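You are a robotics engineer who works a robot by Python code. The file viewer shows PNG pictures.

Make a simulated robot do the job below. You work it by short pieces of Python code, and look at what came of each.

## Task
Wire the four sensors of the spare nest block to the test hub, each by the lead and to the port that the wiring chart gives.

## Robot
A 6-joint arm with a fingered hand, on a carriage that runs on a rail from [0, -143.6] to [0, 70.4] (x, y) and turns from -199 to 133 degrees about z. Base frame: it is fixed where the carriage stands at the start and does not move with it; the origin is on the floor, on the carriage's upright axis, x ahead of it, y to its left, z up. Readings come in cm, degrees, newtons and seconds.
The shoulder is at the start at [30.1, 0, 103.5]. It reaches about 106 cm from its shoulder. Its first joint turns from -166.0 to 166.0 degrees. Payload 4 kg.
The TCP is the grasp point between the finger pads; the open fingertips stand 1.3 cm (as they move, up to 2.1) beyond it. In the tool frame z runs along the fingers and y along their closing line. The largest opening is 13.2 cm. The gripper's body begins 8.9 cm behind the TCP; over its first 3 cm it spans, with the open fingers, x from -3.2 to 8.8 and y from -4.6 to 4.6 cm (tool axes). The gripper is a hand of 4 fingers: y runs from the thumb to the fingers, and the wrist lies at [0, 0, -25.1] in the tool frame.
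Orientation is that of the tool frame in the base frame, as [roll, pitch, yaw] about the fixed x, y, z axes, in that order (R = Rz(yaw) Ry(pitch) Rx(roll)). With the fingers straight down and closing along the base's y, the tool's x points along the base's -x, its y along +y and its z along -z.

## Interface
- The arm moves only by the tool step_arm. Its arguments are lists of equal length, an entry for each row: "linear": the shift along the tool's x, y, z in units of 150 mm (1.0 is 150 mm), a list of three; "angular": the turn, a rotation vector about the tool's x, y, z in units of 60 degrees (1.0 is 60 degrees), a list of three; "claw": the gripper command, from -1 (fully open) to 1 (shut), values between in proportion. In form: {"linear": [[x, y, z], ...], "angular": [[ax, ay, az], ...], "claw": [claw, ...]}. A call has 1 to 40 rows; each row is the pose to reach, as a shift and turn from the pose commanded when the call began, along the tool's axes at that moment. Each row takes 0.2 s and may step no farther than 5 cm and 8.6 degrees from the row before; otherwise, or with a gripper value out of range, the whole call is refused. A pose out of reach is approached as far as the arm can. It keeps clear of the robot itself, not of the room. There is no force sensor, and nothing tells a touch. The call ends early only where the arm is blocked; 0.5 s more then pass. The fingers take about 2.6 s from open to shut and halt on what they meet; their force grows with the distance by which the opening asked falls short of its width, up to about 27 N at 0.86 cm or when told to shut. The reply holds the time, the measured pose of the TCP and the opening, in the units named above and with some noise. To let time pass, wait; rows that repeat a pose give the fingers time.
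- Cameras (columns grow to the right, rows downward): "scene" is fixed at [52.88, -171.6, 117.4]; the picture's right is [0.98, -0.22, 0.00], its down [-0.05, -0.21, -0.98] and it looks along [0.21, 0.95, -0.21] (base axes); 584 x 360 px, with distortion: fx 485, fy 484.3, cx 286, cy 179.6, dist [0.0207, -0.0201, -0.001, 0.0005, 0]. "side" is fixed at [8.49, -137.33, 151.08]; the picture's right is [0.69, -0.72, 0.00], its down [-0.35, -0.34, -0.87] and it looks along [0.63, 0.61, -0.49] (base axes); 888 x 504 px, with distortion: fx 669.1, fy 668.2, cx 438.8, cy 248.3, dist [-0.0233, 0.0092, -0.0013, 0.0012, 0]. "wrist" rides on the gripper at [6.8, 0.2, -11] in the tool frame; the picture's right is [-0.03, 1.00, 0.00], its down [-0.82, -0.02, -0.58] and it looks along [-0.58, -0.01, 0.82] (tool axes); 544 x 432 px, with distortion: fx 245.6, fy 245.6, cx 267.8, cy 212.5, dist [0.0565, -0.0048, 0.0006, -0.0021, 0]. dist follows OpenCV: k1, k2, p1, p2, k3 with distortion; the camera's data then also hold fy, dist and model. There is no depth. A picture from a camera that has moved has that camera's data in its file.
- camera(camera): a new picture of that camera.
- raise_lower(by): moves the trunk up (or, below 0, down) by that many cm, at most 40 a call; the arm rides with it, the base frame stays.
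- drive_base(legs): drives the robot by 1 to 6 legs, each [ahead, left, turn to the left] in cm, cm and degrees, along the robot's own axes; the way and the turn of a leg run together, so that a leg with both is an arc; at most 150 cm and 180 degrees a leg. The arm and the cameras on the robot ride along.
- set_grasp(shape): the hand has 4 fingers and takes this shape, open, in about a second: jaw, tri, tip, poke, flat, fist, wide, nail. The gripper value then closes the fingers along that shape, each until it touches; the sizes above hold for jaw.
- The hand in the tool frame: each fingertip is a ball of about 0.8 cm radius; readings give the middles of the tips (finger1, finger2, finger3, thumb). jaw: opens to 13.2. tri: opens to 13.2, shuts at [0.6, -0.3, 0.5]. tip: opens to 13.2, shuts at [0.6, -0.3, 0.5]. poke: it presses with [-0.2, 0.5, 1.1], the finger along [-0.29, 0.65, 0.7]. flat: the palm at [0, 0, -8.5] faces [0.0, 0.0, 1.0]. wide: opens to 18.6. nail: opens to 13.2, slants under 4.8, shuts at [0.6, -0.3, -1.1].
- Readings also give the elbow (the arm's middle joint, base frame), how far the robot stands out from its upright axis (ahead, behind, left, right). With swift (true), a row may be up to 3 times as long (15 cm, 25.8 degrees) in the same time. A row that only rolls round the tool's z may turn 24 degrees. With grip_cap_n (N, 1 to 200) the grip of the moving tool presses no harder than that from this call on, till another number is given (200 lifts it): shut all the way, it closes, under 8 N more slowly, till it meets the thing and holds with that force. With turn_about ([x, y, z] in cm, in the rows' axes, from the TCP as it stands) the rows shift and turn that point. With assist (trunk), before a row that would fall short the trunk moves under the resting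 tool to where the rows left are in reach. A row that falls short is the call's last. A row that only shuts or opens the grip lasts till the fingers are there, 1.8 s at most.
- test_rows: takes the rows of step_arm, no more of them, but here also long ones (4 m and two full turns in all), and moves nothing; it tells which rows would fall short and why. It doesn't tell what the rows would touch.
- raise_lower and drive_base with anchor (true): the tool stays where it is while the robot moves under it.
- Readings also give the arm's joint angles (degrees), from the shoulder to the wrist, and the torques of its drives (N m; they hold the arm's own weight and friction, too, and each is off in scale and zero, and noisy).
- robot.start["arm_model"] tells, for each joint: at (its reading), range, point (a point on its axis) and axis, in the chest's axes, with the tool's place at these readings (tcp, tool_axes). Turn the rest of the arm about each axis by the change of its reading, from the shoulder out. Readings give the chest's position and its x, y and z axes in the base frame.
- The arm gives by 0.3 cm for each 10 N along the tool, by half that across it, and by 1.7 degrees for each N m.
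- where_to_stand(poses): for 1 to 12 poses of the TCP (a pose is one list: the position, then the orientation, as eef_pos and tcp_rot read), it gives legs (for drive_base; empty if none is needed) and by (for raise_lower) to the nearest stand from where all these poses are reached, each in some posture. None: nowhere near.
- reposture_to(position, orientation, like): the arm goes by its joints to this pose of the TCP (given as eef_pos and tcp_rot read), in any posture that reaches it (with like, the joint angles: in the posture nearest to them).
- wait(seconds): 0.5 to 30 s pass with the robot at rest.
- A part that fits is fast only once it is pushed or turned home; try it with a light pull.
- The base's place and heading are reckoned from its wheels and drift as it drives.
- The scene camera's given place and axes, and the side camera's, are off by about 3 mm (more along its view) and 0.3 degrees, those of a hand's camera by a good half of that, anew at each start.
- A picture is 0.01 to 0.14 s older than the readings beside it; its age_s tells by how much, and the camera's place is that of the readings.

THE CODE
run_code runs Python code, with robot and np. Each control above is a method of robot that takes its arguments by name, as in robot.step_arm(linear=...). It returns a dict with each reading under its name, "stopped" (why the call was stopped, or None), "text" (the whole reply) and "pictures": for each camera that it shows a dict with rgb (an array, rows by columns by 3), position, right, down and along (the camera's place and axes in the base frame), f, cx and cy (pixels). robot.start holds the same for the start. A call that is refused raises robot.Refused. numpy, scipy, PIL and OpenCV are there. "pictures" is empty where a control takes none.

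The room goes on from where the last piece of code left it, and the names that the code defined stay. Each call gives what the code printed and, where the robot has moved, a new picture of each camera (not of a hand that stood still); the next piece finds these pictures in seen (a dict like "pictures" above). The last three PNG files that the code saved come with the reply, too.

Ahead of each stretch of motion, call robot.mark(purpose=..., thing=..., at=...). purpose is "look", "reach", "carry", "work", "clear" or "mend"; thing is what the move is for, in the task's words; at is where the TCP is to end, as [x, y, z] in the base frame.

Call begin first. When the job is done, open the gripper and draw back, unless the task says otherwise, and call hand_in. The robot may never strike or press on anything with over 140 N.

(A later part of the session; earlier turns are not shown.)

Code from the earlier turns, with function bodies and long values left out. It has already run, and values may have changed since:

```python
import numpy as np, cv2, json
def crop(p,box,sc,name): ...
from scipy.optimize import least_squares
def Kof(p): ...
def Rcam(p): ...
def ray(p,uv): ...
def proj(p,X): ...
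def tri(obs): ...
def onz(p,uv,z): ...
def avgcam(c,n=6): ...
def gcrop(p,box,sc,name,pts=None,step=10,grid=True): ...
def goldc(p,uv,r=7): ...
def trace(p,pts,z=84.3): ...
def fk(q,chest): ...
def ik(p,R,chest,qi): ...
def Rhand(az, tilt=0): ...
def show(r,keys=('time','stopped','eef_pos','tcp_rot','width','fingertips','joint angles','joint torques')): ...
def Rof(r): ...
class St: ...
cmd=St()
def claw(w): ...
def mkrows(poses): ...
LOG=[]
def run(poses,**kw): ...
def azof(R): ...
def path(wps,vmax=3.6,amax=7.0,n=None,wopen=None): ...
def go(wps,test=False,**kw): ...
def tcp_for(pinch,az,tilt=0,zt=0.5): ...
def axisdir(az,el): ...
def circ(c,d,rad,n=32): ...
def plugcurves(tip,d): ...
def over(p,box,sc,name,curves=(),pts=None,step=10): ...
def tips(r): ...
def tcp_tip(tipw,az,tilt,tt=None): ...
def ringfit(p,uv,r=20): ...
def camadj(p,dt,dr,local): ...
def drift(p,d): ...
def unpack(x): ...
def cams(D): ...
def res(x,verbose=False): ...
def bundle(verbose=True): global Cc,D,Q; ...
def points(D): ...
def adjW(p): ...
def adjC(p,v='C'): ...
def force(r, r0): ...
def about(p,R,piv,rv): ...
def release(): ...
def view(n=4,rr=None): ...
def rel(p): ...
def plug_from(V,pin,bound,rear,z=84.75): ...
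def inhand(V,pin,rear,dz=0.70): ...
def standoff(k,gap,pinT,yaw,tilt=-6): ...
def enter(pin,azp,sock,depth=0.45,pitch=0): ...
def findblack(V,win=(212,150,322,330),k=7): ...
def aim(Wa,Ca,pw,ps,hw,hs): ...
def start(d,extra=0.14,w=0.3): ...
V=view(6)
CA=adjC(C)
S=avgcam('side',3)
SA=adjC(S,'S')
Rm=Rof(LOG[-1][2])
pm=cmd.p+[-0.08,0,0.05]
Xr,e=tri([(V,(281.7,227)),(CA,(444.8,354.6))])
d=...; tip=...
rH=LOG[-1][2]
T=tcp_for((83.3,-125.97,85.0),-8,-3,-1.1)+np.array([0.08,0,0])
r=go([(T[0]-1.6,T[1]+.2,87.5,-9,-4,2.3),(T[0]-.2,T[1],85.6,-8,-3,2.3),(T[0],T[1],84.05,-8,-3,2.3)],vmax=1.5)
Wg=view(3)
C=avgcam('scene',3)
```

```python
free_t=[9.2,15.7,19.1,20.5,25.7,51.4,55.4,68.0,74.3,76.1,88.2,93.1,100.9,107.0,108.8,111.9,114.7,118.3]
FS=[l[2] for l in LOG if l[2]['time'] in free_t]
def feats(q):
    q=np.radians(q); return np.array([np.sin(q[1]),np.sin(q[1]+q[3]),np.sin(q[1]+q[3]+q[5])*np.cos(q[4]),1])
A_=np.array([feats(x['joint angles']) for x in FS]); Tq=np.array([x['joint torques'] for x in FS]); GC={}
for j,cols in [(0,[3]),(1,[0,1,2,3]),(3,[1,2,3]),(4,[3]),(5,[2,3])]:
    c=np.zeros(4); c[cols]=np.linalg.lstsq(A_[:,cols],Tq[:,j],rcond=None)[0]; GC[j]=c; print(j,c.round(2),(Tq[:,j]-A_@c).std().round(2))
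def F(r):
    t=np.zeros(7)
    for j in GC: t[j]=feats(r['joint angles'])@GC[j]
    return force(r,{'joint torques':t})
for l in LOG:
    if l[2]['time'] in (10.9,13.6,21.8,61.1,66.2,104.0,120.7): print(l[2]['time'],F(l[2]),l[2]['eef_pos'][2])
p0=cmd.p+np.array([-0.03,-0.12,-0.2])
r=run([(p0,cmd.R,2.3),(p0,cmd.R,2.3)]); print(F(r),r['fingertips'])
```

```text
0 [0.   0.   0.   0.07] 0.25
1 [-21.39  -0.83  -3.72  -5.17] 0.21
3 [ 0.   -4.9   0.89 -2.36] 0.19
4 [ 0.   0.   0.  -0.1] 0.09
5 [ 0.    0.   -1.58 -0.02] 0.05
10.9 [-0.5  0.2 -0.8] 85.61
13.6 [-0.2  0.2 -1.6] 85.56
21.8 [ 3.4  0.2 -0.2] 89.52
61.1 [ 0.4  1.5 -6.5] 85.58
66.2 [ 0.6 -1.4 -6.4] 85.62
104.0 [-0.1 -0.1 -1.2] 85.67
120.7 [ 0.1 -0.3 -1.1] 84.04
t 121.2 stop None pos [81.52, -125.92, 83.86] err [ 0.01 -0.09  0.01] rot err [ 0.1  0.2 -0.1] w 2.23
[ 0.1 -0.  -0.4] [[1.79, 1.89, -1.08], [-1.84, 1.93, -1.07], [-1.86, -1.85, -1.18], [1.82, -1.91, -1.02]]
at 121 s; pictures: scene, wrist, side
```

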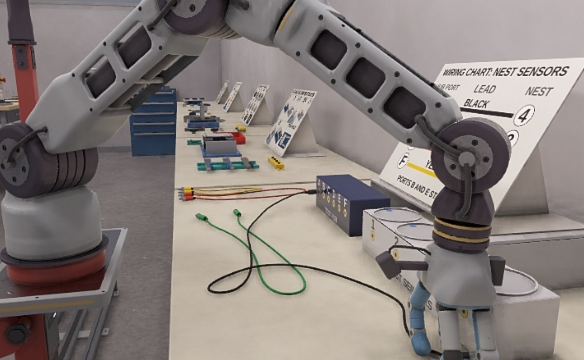

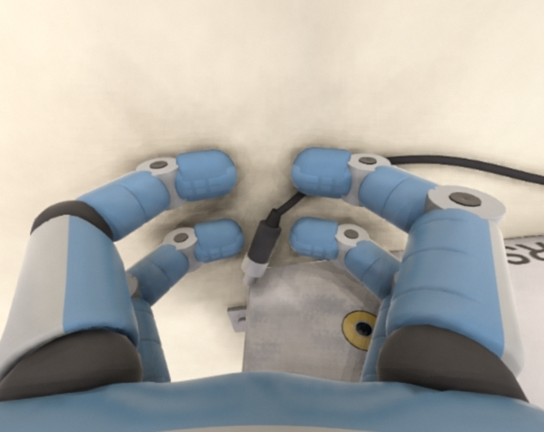

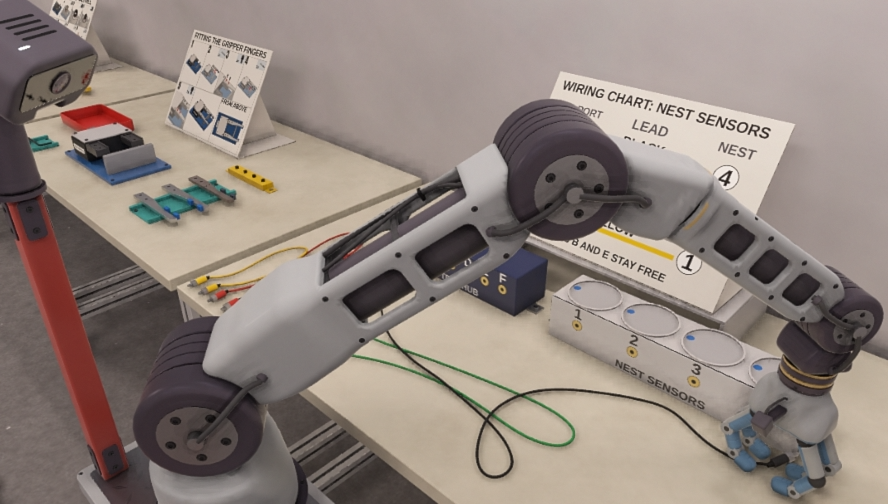

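```python
p0=cmd.p+np.array([0,0,-0.2])
r=run([(p0,cmd.R,2.3),(p0,cmd.R,2.3)]); print(F(r),r['fingertips'])
Wg=view(3); gcrop(Wg,(190,150,350,300),6,'a.png',step=10)
```

```text
t 121.6 stop None pos [81.45, -125.84, 83.78] err [-0.06 -0.01  0.13] rot err [ 0.1  0.1 -0.1] w 2.26
[ 0.8 -0.2 -2.8] [[1.79, 1.89, -1.08], [-1.84, 1.93, -1.07], [-1.86, -1.85, -1.18], [1.82, -1.91, -1.02]]
at 122 s; pictures: scene, wrist, side, a.png
```

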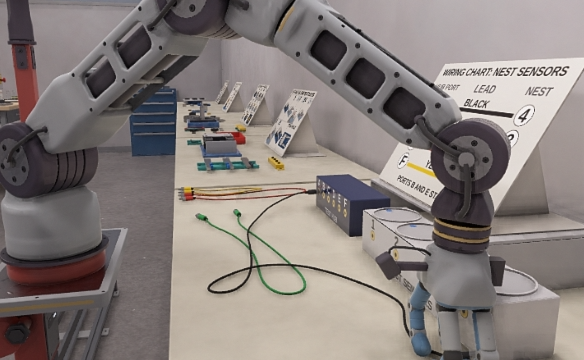

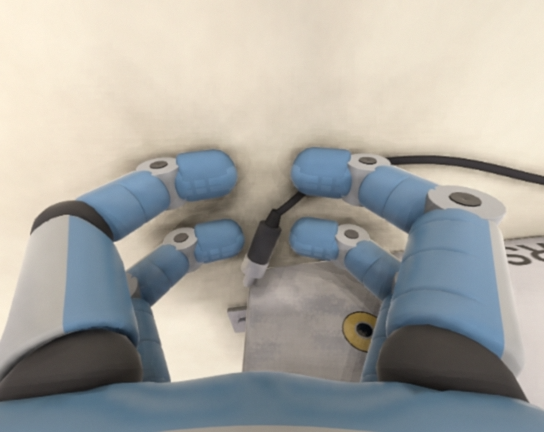

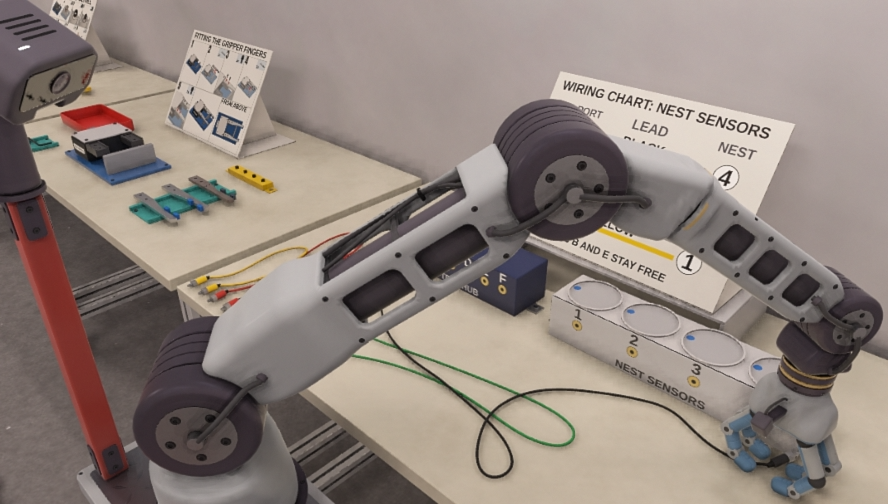

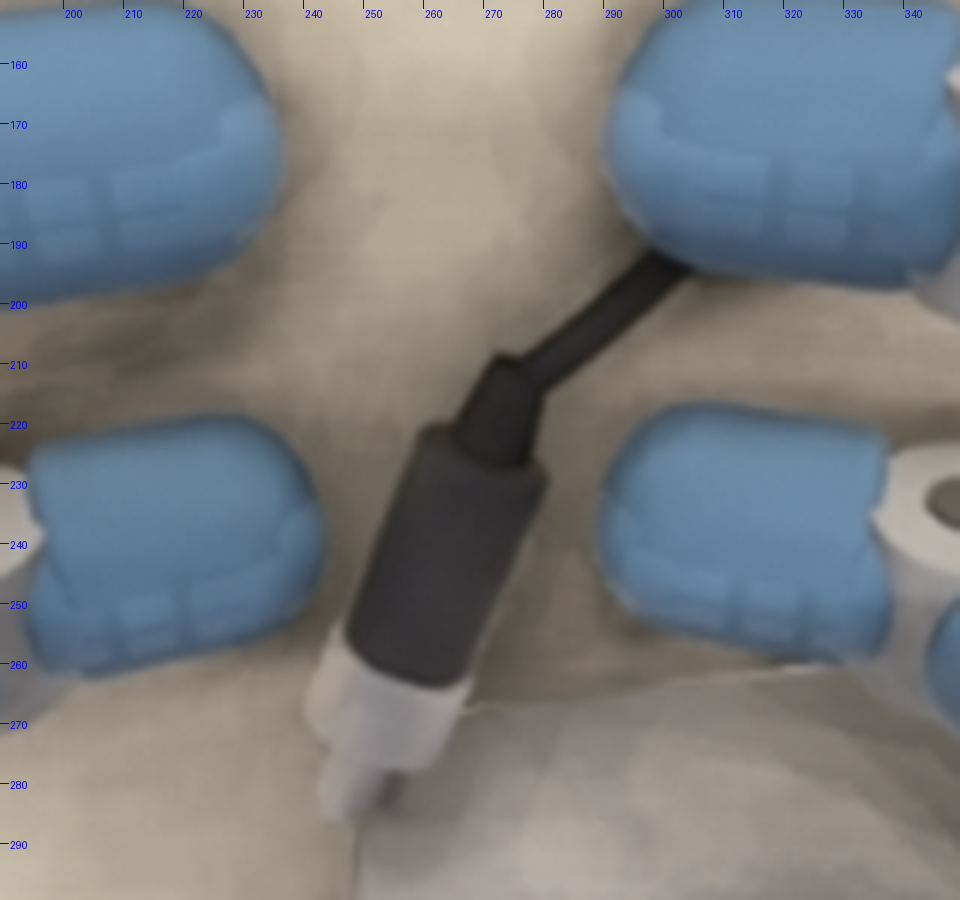

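```python
r=run([(cmd.p,cmd.R,0.0)],grip_cap_n=7); print(F(r),r['fingertips'])
Wg=view(2); gcrop(Wg,(190,150,350,300),6,'a.png',step=10)
```

```text
t 123.6 stop None pos [81.44, -125.83, 83.78] err [-0.07  0.    0.13] rot err [ 0.1  0.3 -0.1] w 0.01
[ 0.6 -0.4 -2.9] [[1.78, 0.52, -0.91], [-1.77, 1.41, -1.04], [-1.79, -1.33, -1.08], [1.86, -0.58, -0.9]]
at 124 s; pictures: scene, wrist, side, a.png
```

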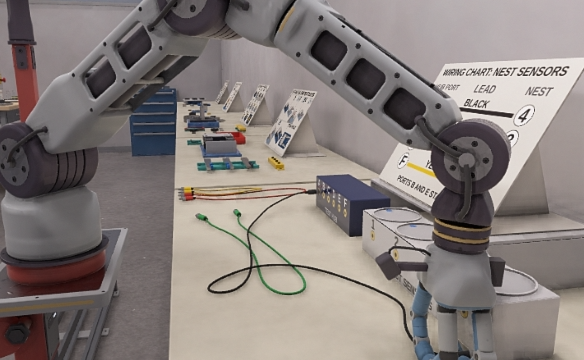

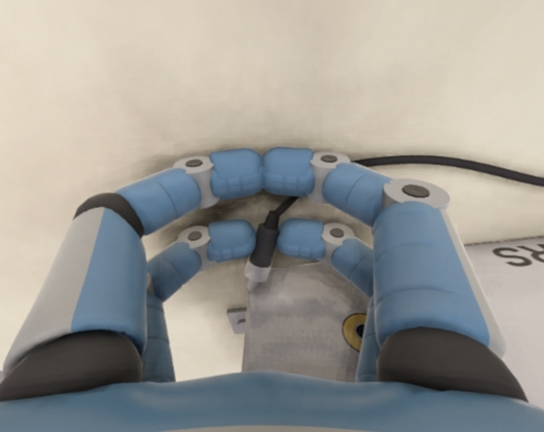

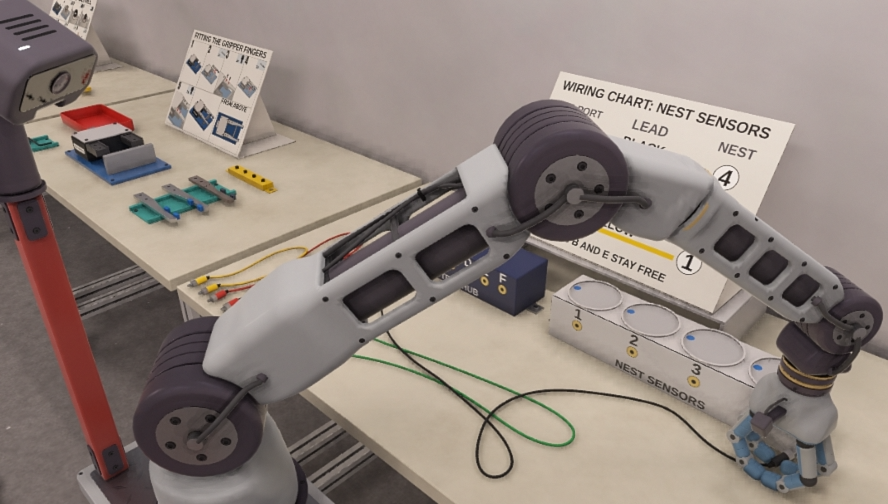

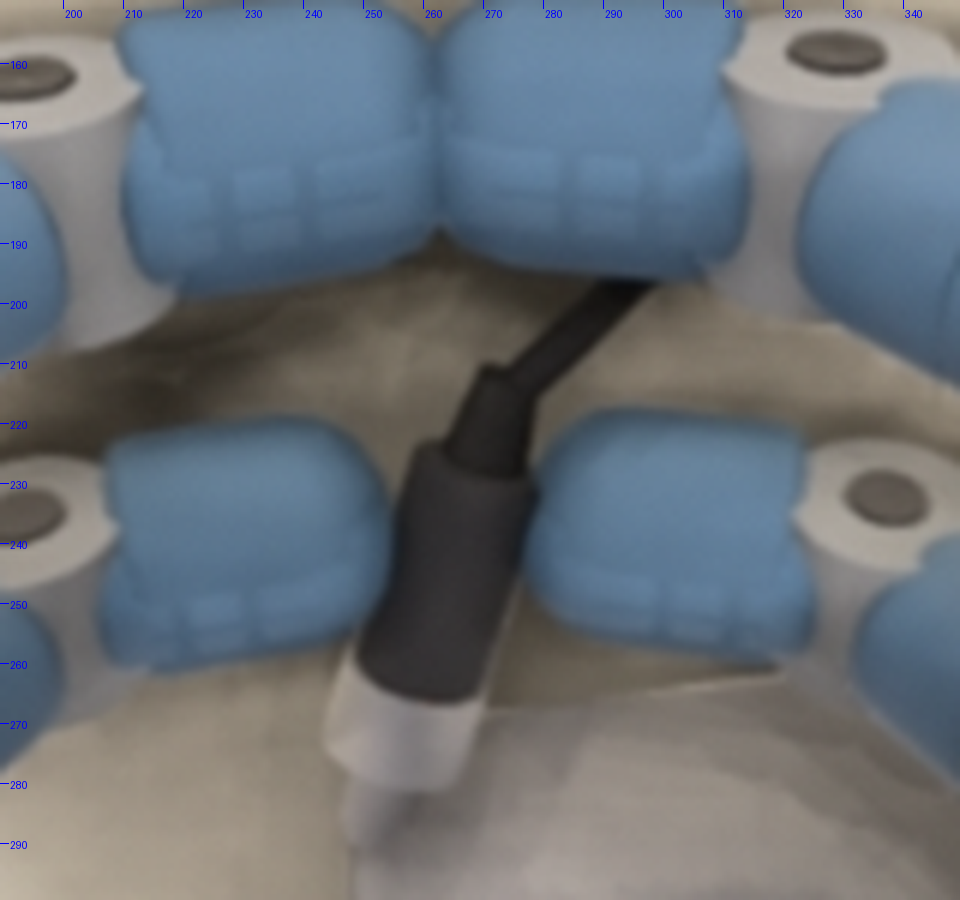

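```python
p0=cmd.p.copy()
r=run([(p0+[-0.4,0,0.12],cmd.R,0.0),(p0+[-1.0,0,0.15],cmd.R,0.0),(p0+[-1.5,0,0.12],cmd.R,0.0)]); print(F(r),r['fingertips'])
Wg=view(1); gcrop(Wg,(190,150,350,300),6,'a.png',step=10)
r=run([(cmd.p,cmd.R,0.0)]*3,grip_cap_n=200); print(F(r),r['fingertips'])
Wg=view(2); gcrop(Wg,(190,150,350,300),6,'b.png',step=10)
```

```text
t 124.9 stop None pos [80.06, -125.84, 83.7] err [ 0.05 -0.01 -0.07] rot err [ 0.1  0.2 -0.1] w 0.01
[-0.2  0.1 -0.3] [[1.78, 0.52, -0.91], [-1.81, 1.35, -1.13], [-1.77, -1.11, -1.2], [1.8, -0.59, -1.06]]
t 125.7 stop None pos [80.07, -125.83, 83.71] err [ 0.06  0.   -0.06] rot err [ 0.1  0.2 -0.1] w 0.01
[ 0.  -0.1 -0.7] [[1.83, 0.44, -0.99], [-1.82, 1.18, -1.29], [-1.77, -0.98, -1.34], [1.76, -0.45, -1.08]]
at 126 s; pictures: scene, wrist, side, a.png, b.png
```

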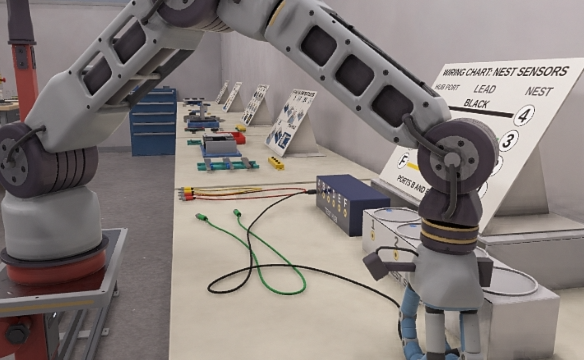

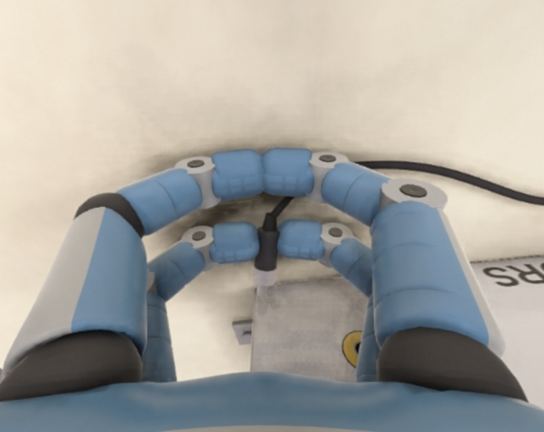

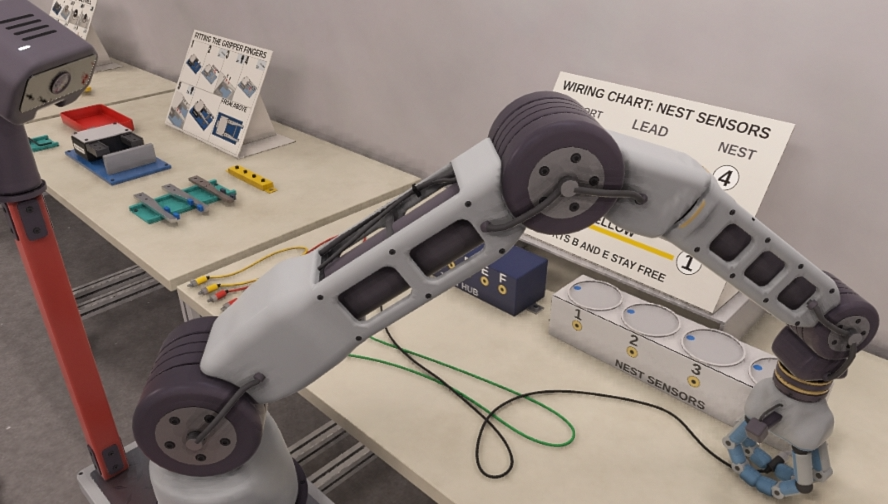

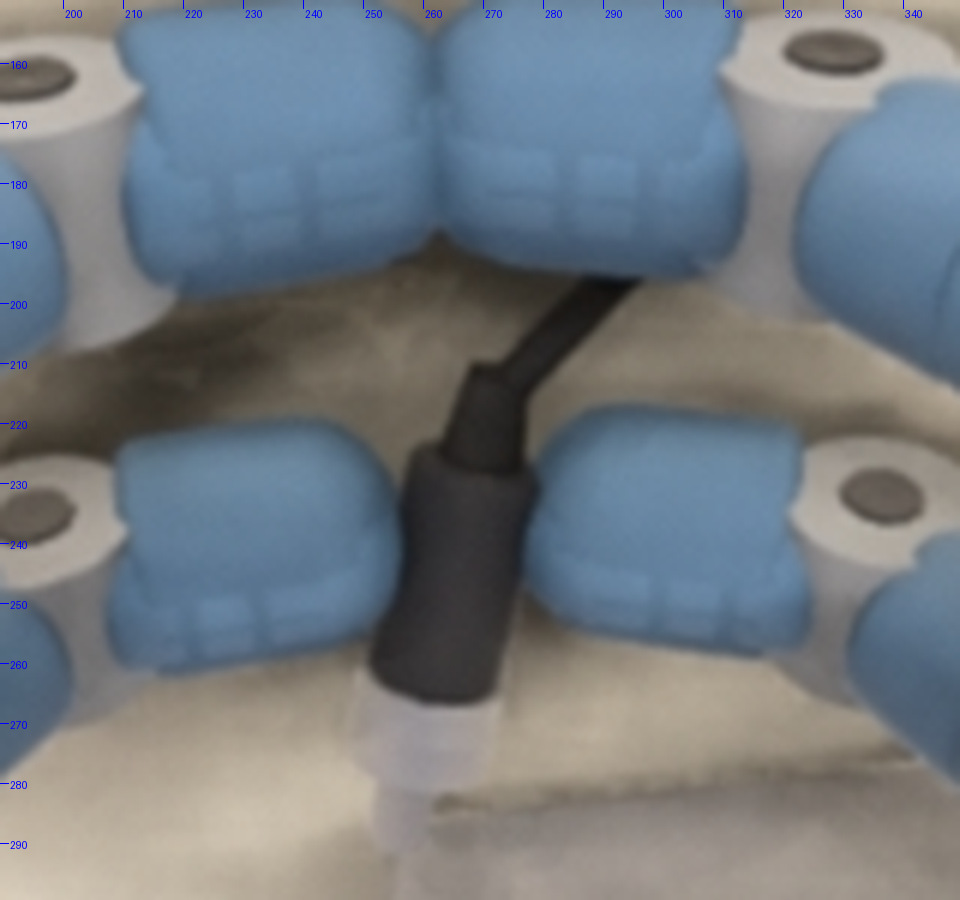

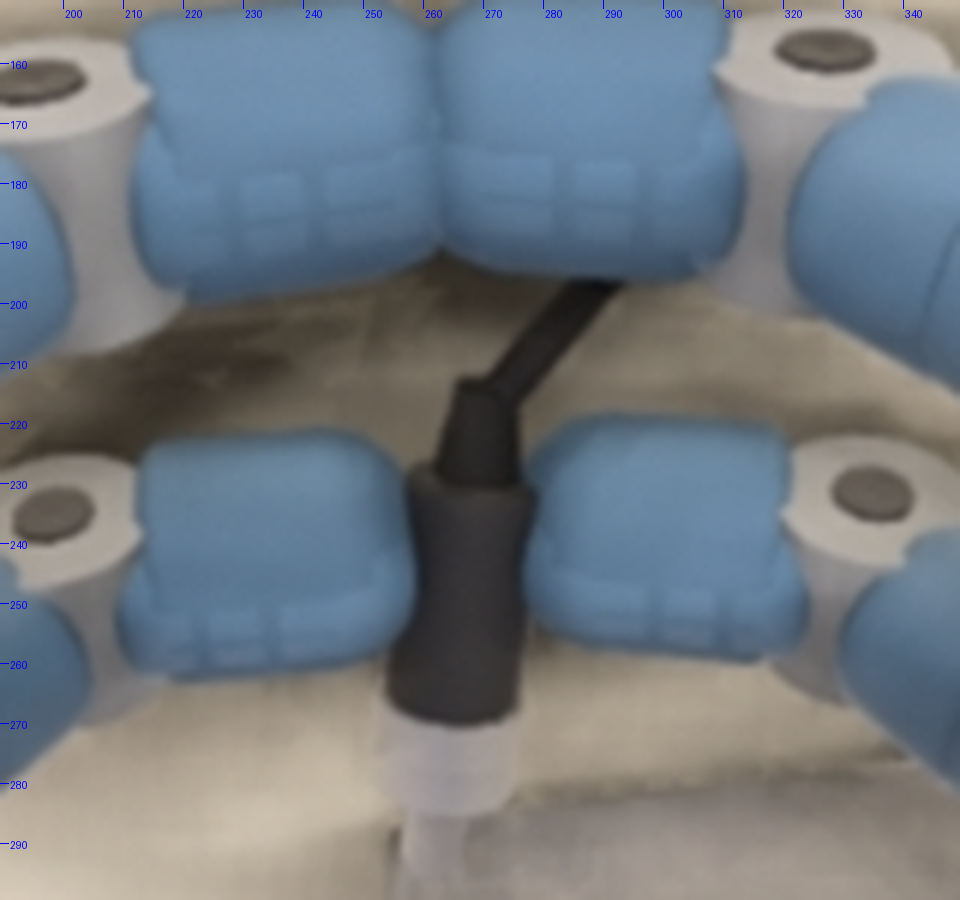

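```python
robot.mark(purpose='carry',thing='black lead, second plug to nest sensor 4',at=[79,-122.4,87.5])
r=go([(79.6,-125.6,85.2,-6,-3,0),(78.9,-122.7,87.45,2,-3,0)],vmax=1.3); show(r); r0=r
Wa=view(4); gcrop(Wa,(220,200,320,330),8,'a.png',step=5)
Ca=avgcam('scene',6); gcrop(Ca,(400,285,480,340),15,'b.png',step=5)
```

```text
t 127.6 stop None pos [78.78, -122.78, 87.53] err [-0.12 -0.08  0.08] rot err [ 0.  -0.2 -0.1] w 0.01
time : 127.6
stopped : None
eef_pos : [78.78, -122.78, 87.53]
tcp_rot : [-180.0, -2.8, -178.1]
width : 0.01
fingertips : [[1.83, 0.44, -0.99], [-1.82, 1.18, -1.29], [-1.77, -0.98, -1.34], [1.76, -0.45, -1.08]]
joint angles : [38.6, 42.4, 0.0, 84.6, -2.3, 55.1, -129.1]
joint torques : [0.21, -19.49, 0.51, -6.47, -0.03, 0.14, 0.0]
at 128 s; pictures: scene, wrist, side, a.png, b.png
```

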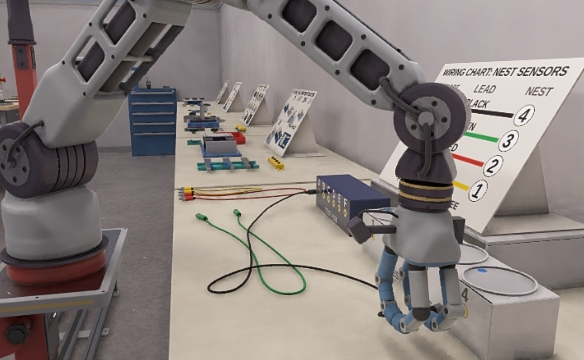

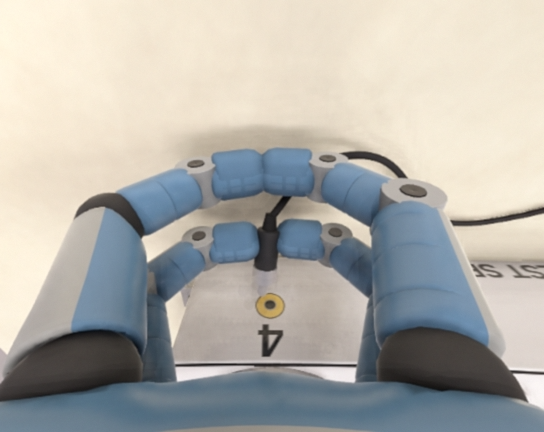

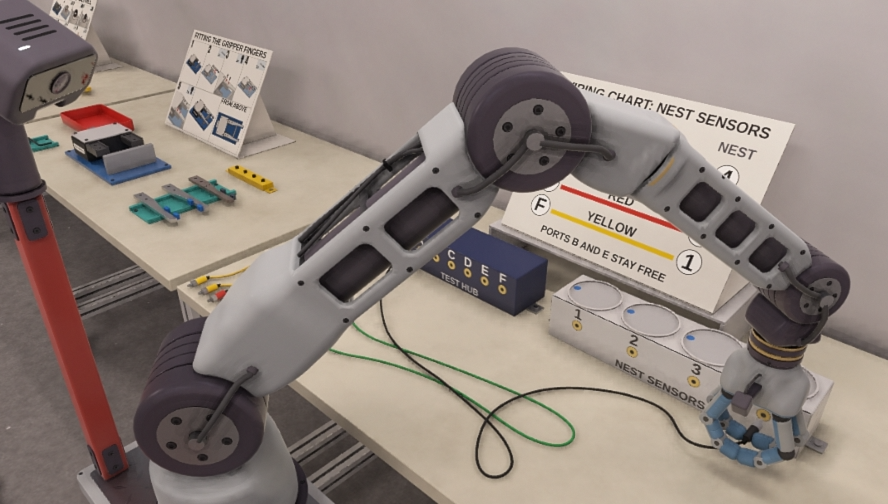

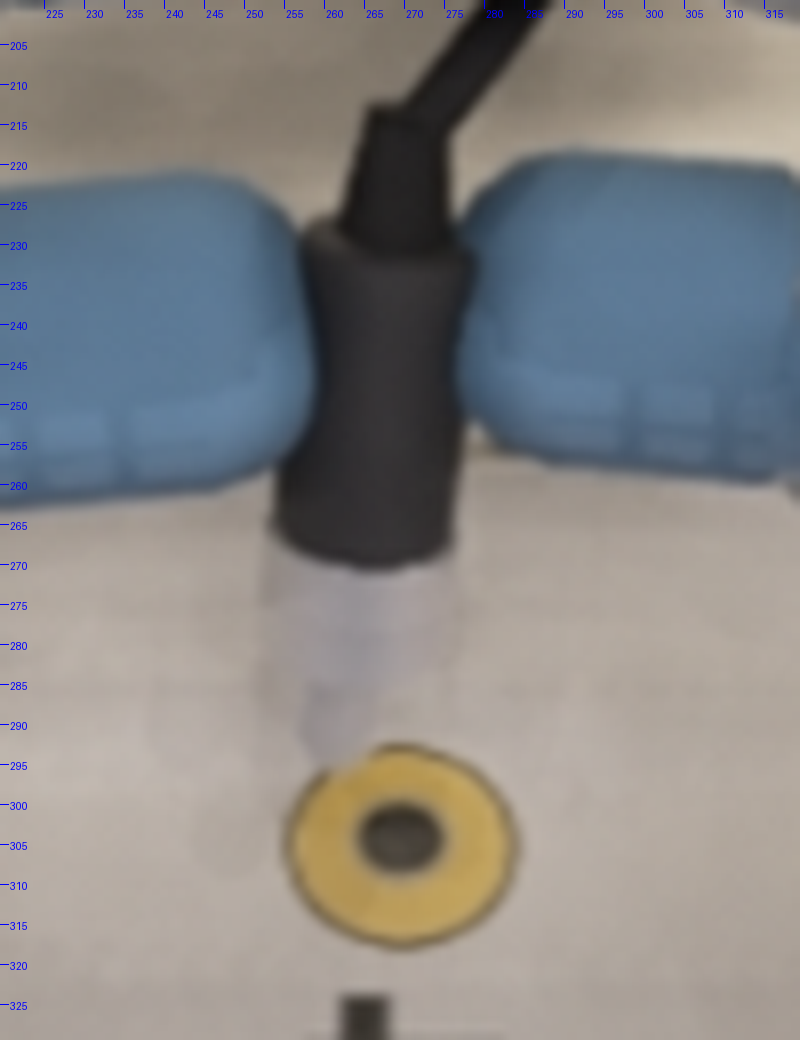

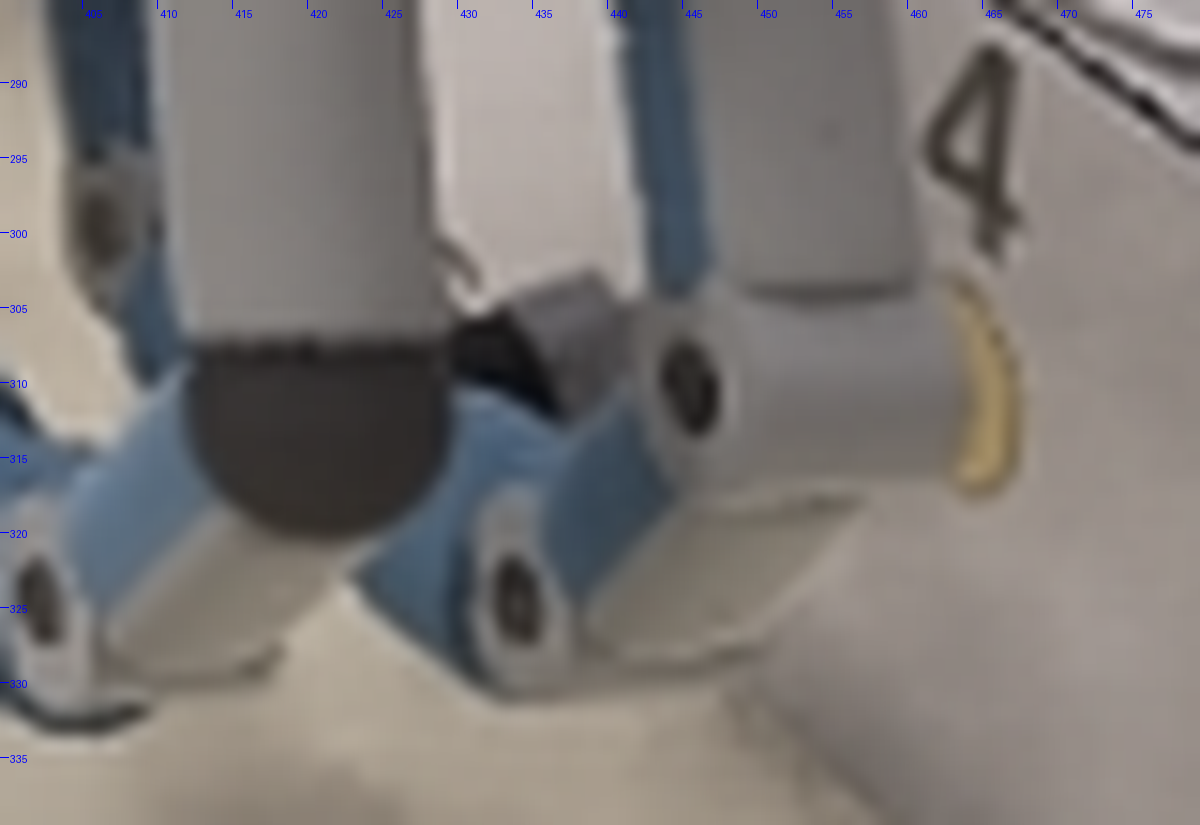

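```python
CA=adjC(Ca); Sa=avgcam('side',4); SA=adjC(Sa,'S')
RING={'tail':(4.55,0.27),'rear':(3.85,0.6),'bound':(1.8,0.6),'front':(0.9,0.64)}
def fitplug(items,x0,prior=None):
    def f(x):
        d=axisdir(x[3],x[4]); R_=[]
        for cam,name,uv,sg in items:
            if name=='pin': R_+=list((proj(cam,x[:3])-uv)/sg)
            elif name=='tailc': R_+=list((proj(cam,x[:3]-d*4.31)-uv)/sg)
            else:
                s,rad=RING[name]; c=proj(cam,circ(x[:3]-d*(s-.24),d,rad,200)); R_.append(np.linalg.norm(c-uv,axis=1).min()/sg)
        if prior: R_+=prior(x)
        return np.array(R_)
    o=least_squares(f,x0,diff_step=1e-4,x_scale=[.1,.1,.1,1,1]); print('pin',o.x[:3].round(2),'az',o.x[3].round(1),'pitch',o.x[4].round(1),'res',o.fun.round(1)); return o.x
def curves(x): d=axisdir(x[3],x[4]); return plugcurves(x[:3]+.24*d,d)
items=[(Wa,'pin',(261.3,291.3),.7),(Wa,'tailc',(269.8,214),.5),(Wa,'bound',(265,270.6),.4),(Wa,'bound',(255.5,267.7),.6),(Wa,'bound',(274.5,268.5),.6),(CA,'bound',(433.2,305.2),.4),(CA,'bound',(436.7,311.5),.4),(CA,'front',(439,302.6),.4)]
x=fitplug(items,[83.7,-122.8,89.1,-3,10])
over(Wa,(220,200,320,330),7,'a.png',curves(x),step=5); over(CA,(400,285,480,340),13,'b.png',curves(x),step=5); over(SA,(720,400,790,460),14,'c.png',curves(x),step=5)
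print(onz(Wa,ringfit(Wa,(269.5,305),22)[1][0],88.8))
```

```text
pin [  83.28 -122.86   89.97] az -5.5 pitch 16.1 res [ 0.3 -0.1  0.1 -0.9  0.2  0.3  0.2  1.   0.2  0.8]
[  85.89029442 -122.3937156    88.8       ]
at 128 s; pictures: a.png, b.png, c.png
```

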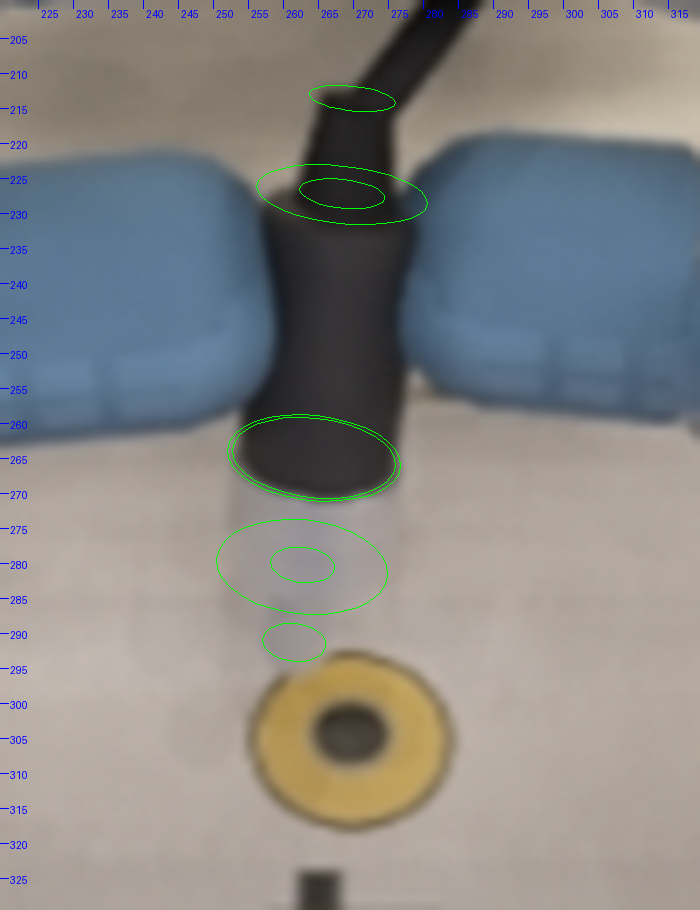

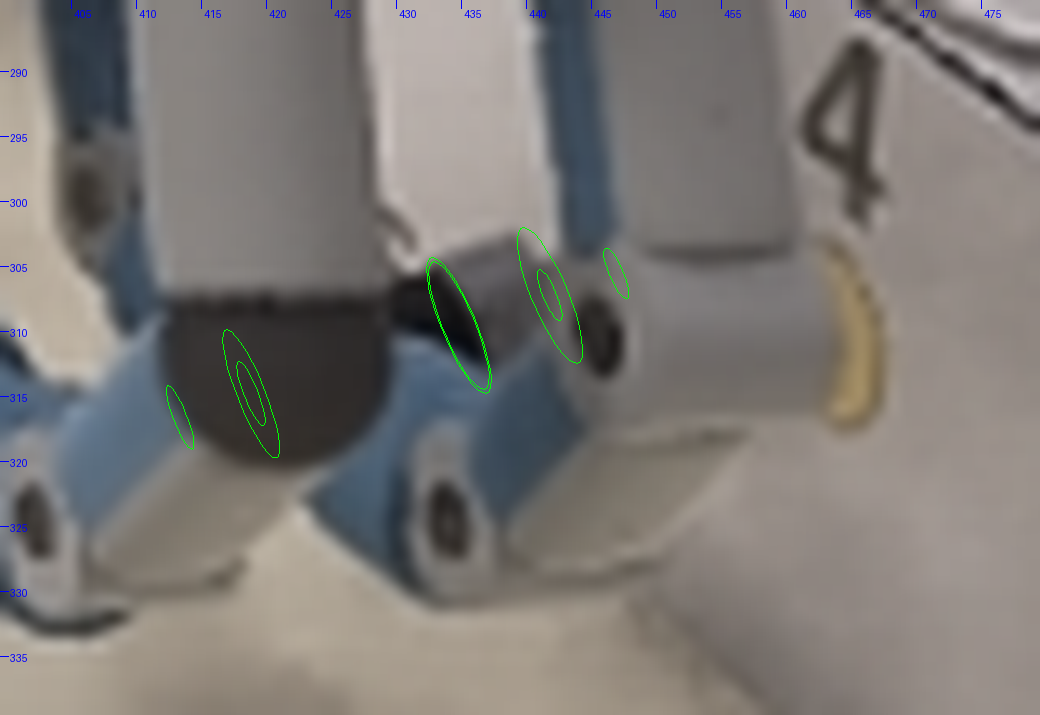

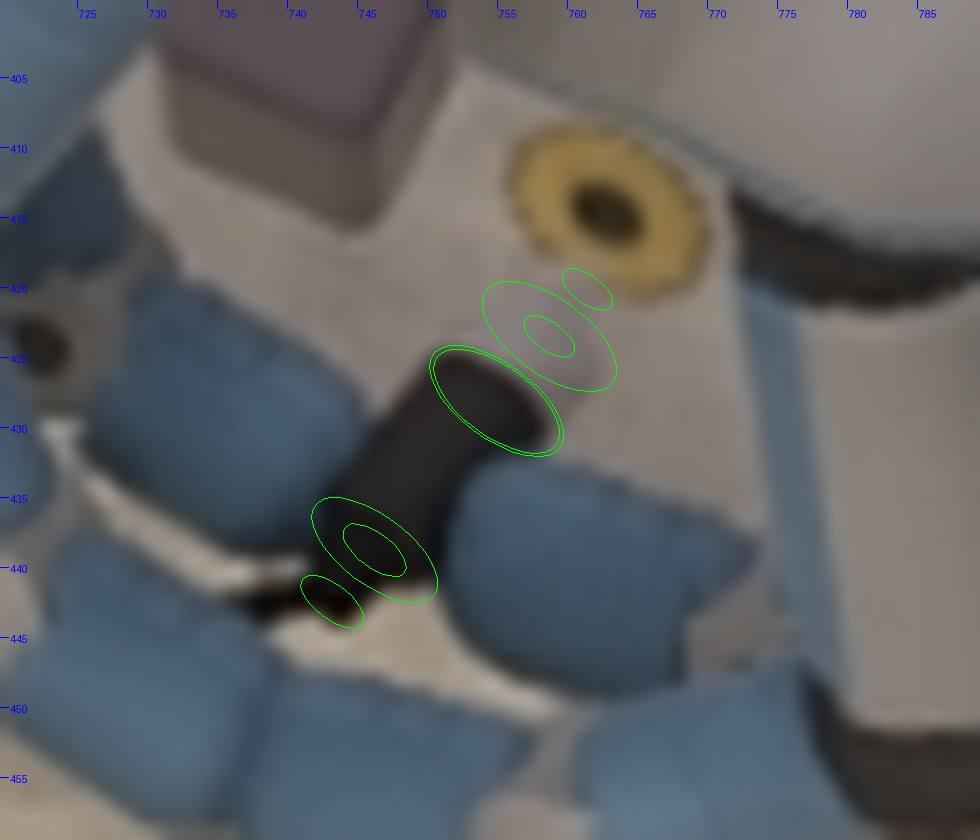

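```python
def tool_of(X): return Rof(LOG[-1][2]).T@(np.array(X)-(cmd.p+[-0.08,0,0.05]))
pinT=tool_of(x[:3]); dirT=Rof(LOG[-1][2]).T@axisdir(x[3],x[4]); print(pinT,dirT)
def tcp_pin(X,az,tilt): return np.array(X)-Rhand(az,tilt)@pinT-np.array([-0.08,0,0.05])
G=tcp_pin((85.9-.24-.45,-122.38,88.8),4,-14); d=Rhand(4,-14)@dirT; print(G,np.degrees([np.arctan2(d[1],d[0]),np.arcsin(d[2])]))
r=go([(G[0]-.9,G[1],G[2],3.5,-12,0),(*G,4,-14,0)],vmax=1.0,amax=5); r0=r; print(F(r))
x0=np.r_[85.21,-122.38,88.8,np.degrees([np.arctan2(d[1],d[0]),np.arcsin(d[2])])]
Wa=view(4); over(Wa,(220,200,320,330),7,'a.png',curves(x0),step=5)
Ca=avgcam('scene',6); CA=adjC(Ca); over(CA,(420,285,490,335),15,'b.png',curves(x0),step=5)
Sa=avgcam('side',4); SA=adjC(Sa,'S'); over(SA,(725,395,795,455),14,'c.png',curves(x0),step=5)
```

```text
[-4.32288987 -0.31198008 -2.6831762 ] [-0.9380642  -0.12366322 -0.32364017]
[  80.43643549 -122.40665239   87.19232731] [-3.13079776  4.99612685]
t 128.9 stop None pos [80.53, -122.31, 87.33] err [0.09 0.1  0.14] rot err [ 0.3 -0.2 -0.1] w 0.01
[ 0.1 -0.5 -0.6]
at 129 s; pictures: scene, wrist, side, a.png, b.png, c.png
```

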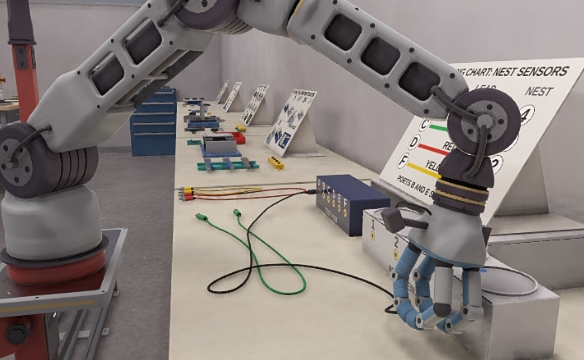

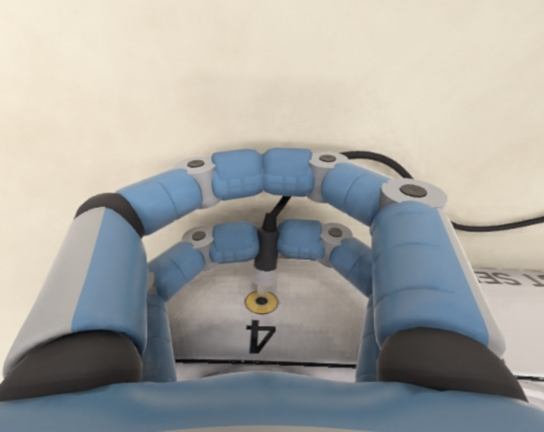

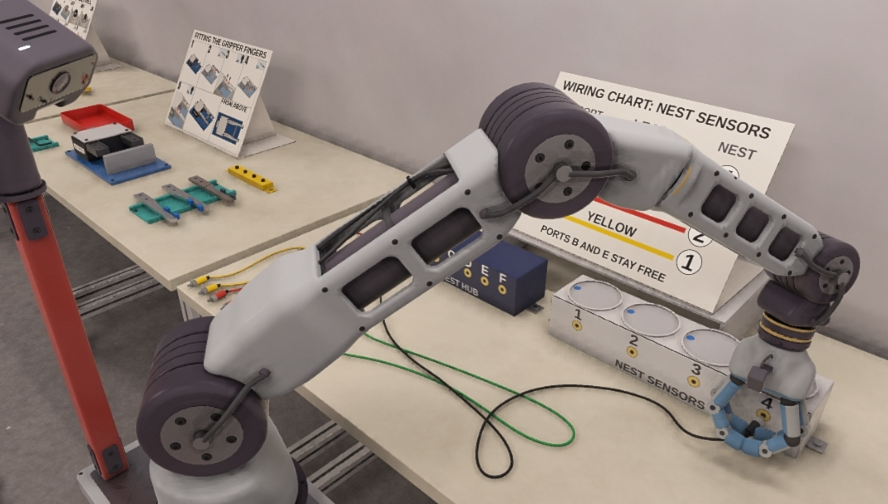

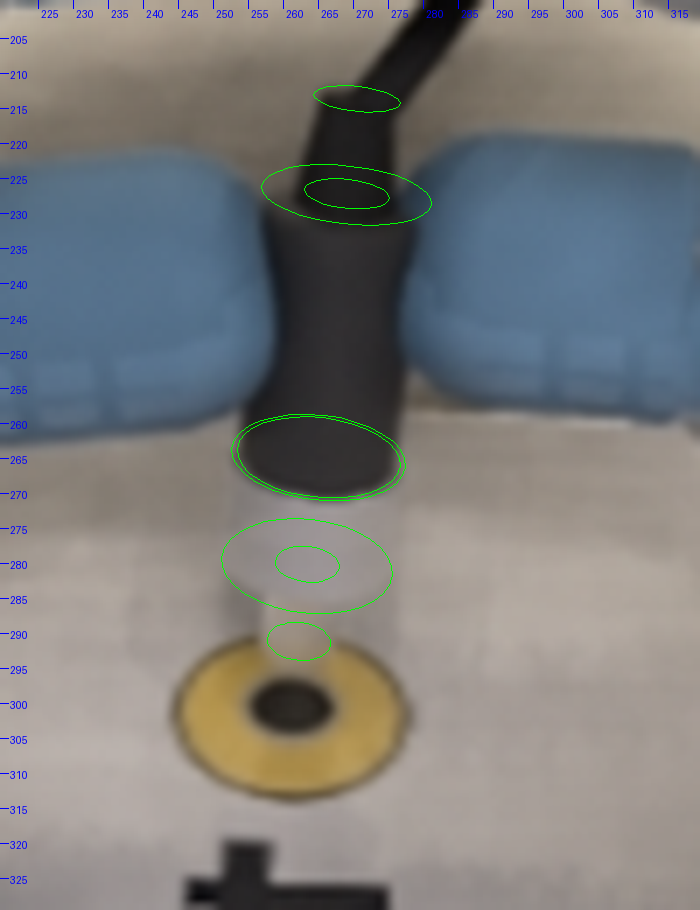

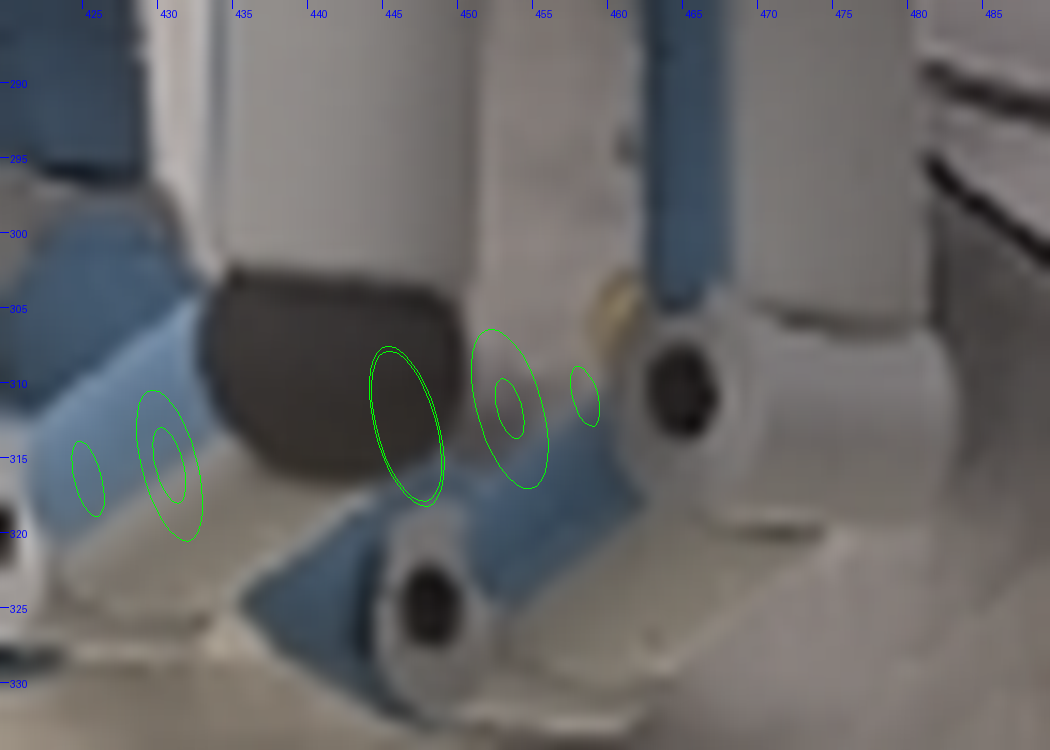

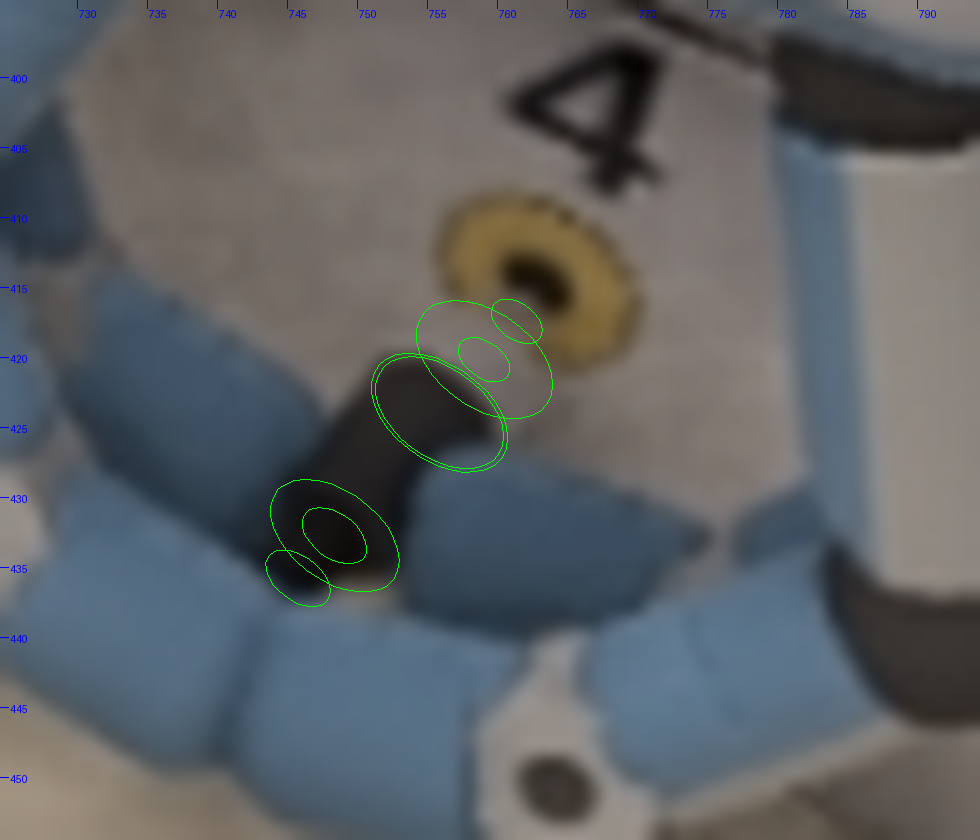

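```python
hw=(261.2,300.6); Xs=onz(Wa,hw,88.8); Xp=onz(Wa,(261.6,291.6),88.8); print(Xs.round(2),Xp.round(2))
robot.mark(purpose='work',thing='black lead, press second plug into nest sensor 4',at=[82.2,-122.5,87.4])
d=np.array([0.69,Xs[1]-Xp[1],0.0]); r=start(d,extra=0.3,w=0.0); print(F(r))
Wb=view(2); gcrop(Wb,(220,200,320,330),7,'a.png',step=5)
Sb=avgcam('side',2); gcrop(Sb,(725,395,795,455),14,'b.png',step=5)
```

```text
[  85.83 -122.41   88.8 ] [  85.24 -122.41   88.8 ]
t 129.9 stop None pos [81.24, -122.43, 87.26] err [-0.19 -0.02  0.07] rot err [ 0.4 -0.1 -0.1] w 0.01
F [4.3 0.4 1. ] [[1.83, 0.44, -0.99], [-1.79, 1.19, -1.17], [-1.77, -0.98, -1.34], [1.76, -0.45, -1.08]]
[ 4.4 -0.1  0.1]
at 130 s; pictures: scene, wrist, side, a.png, b.png
```

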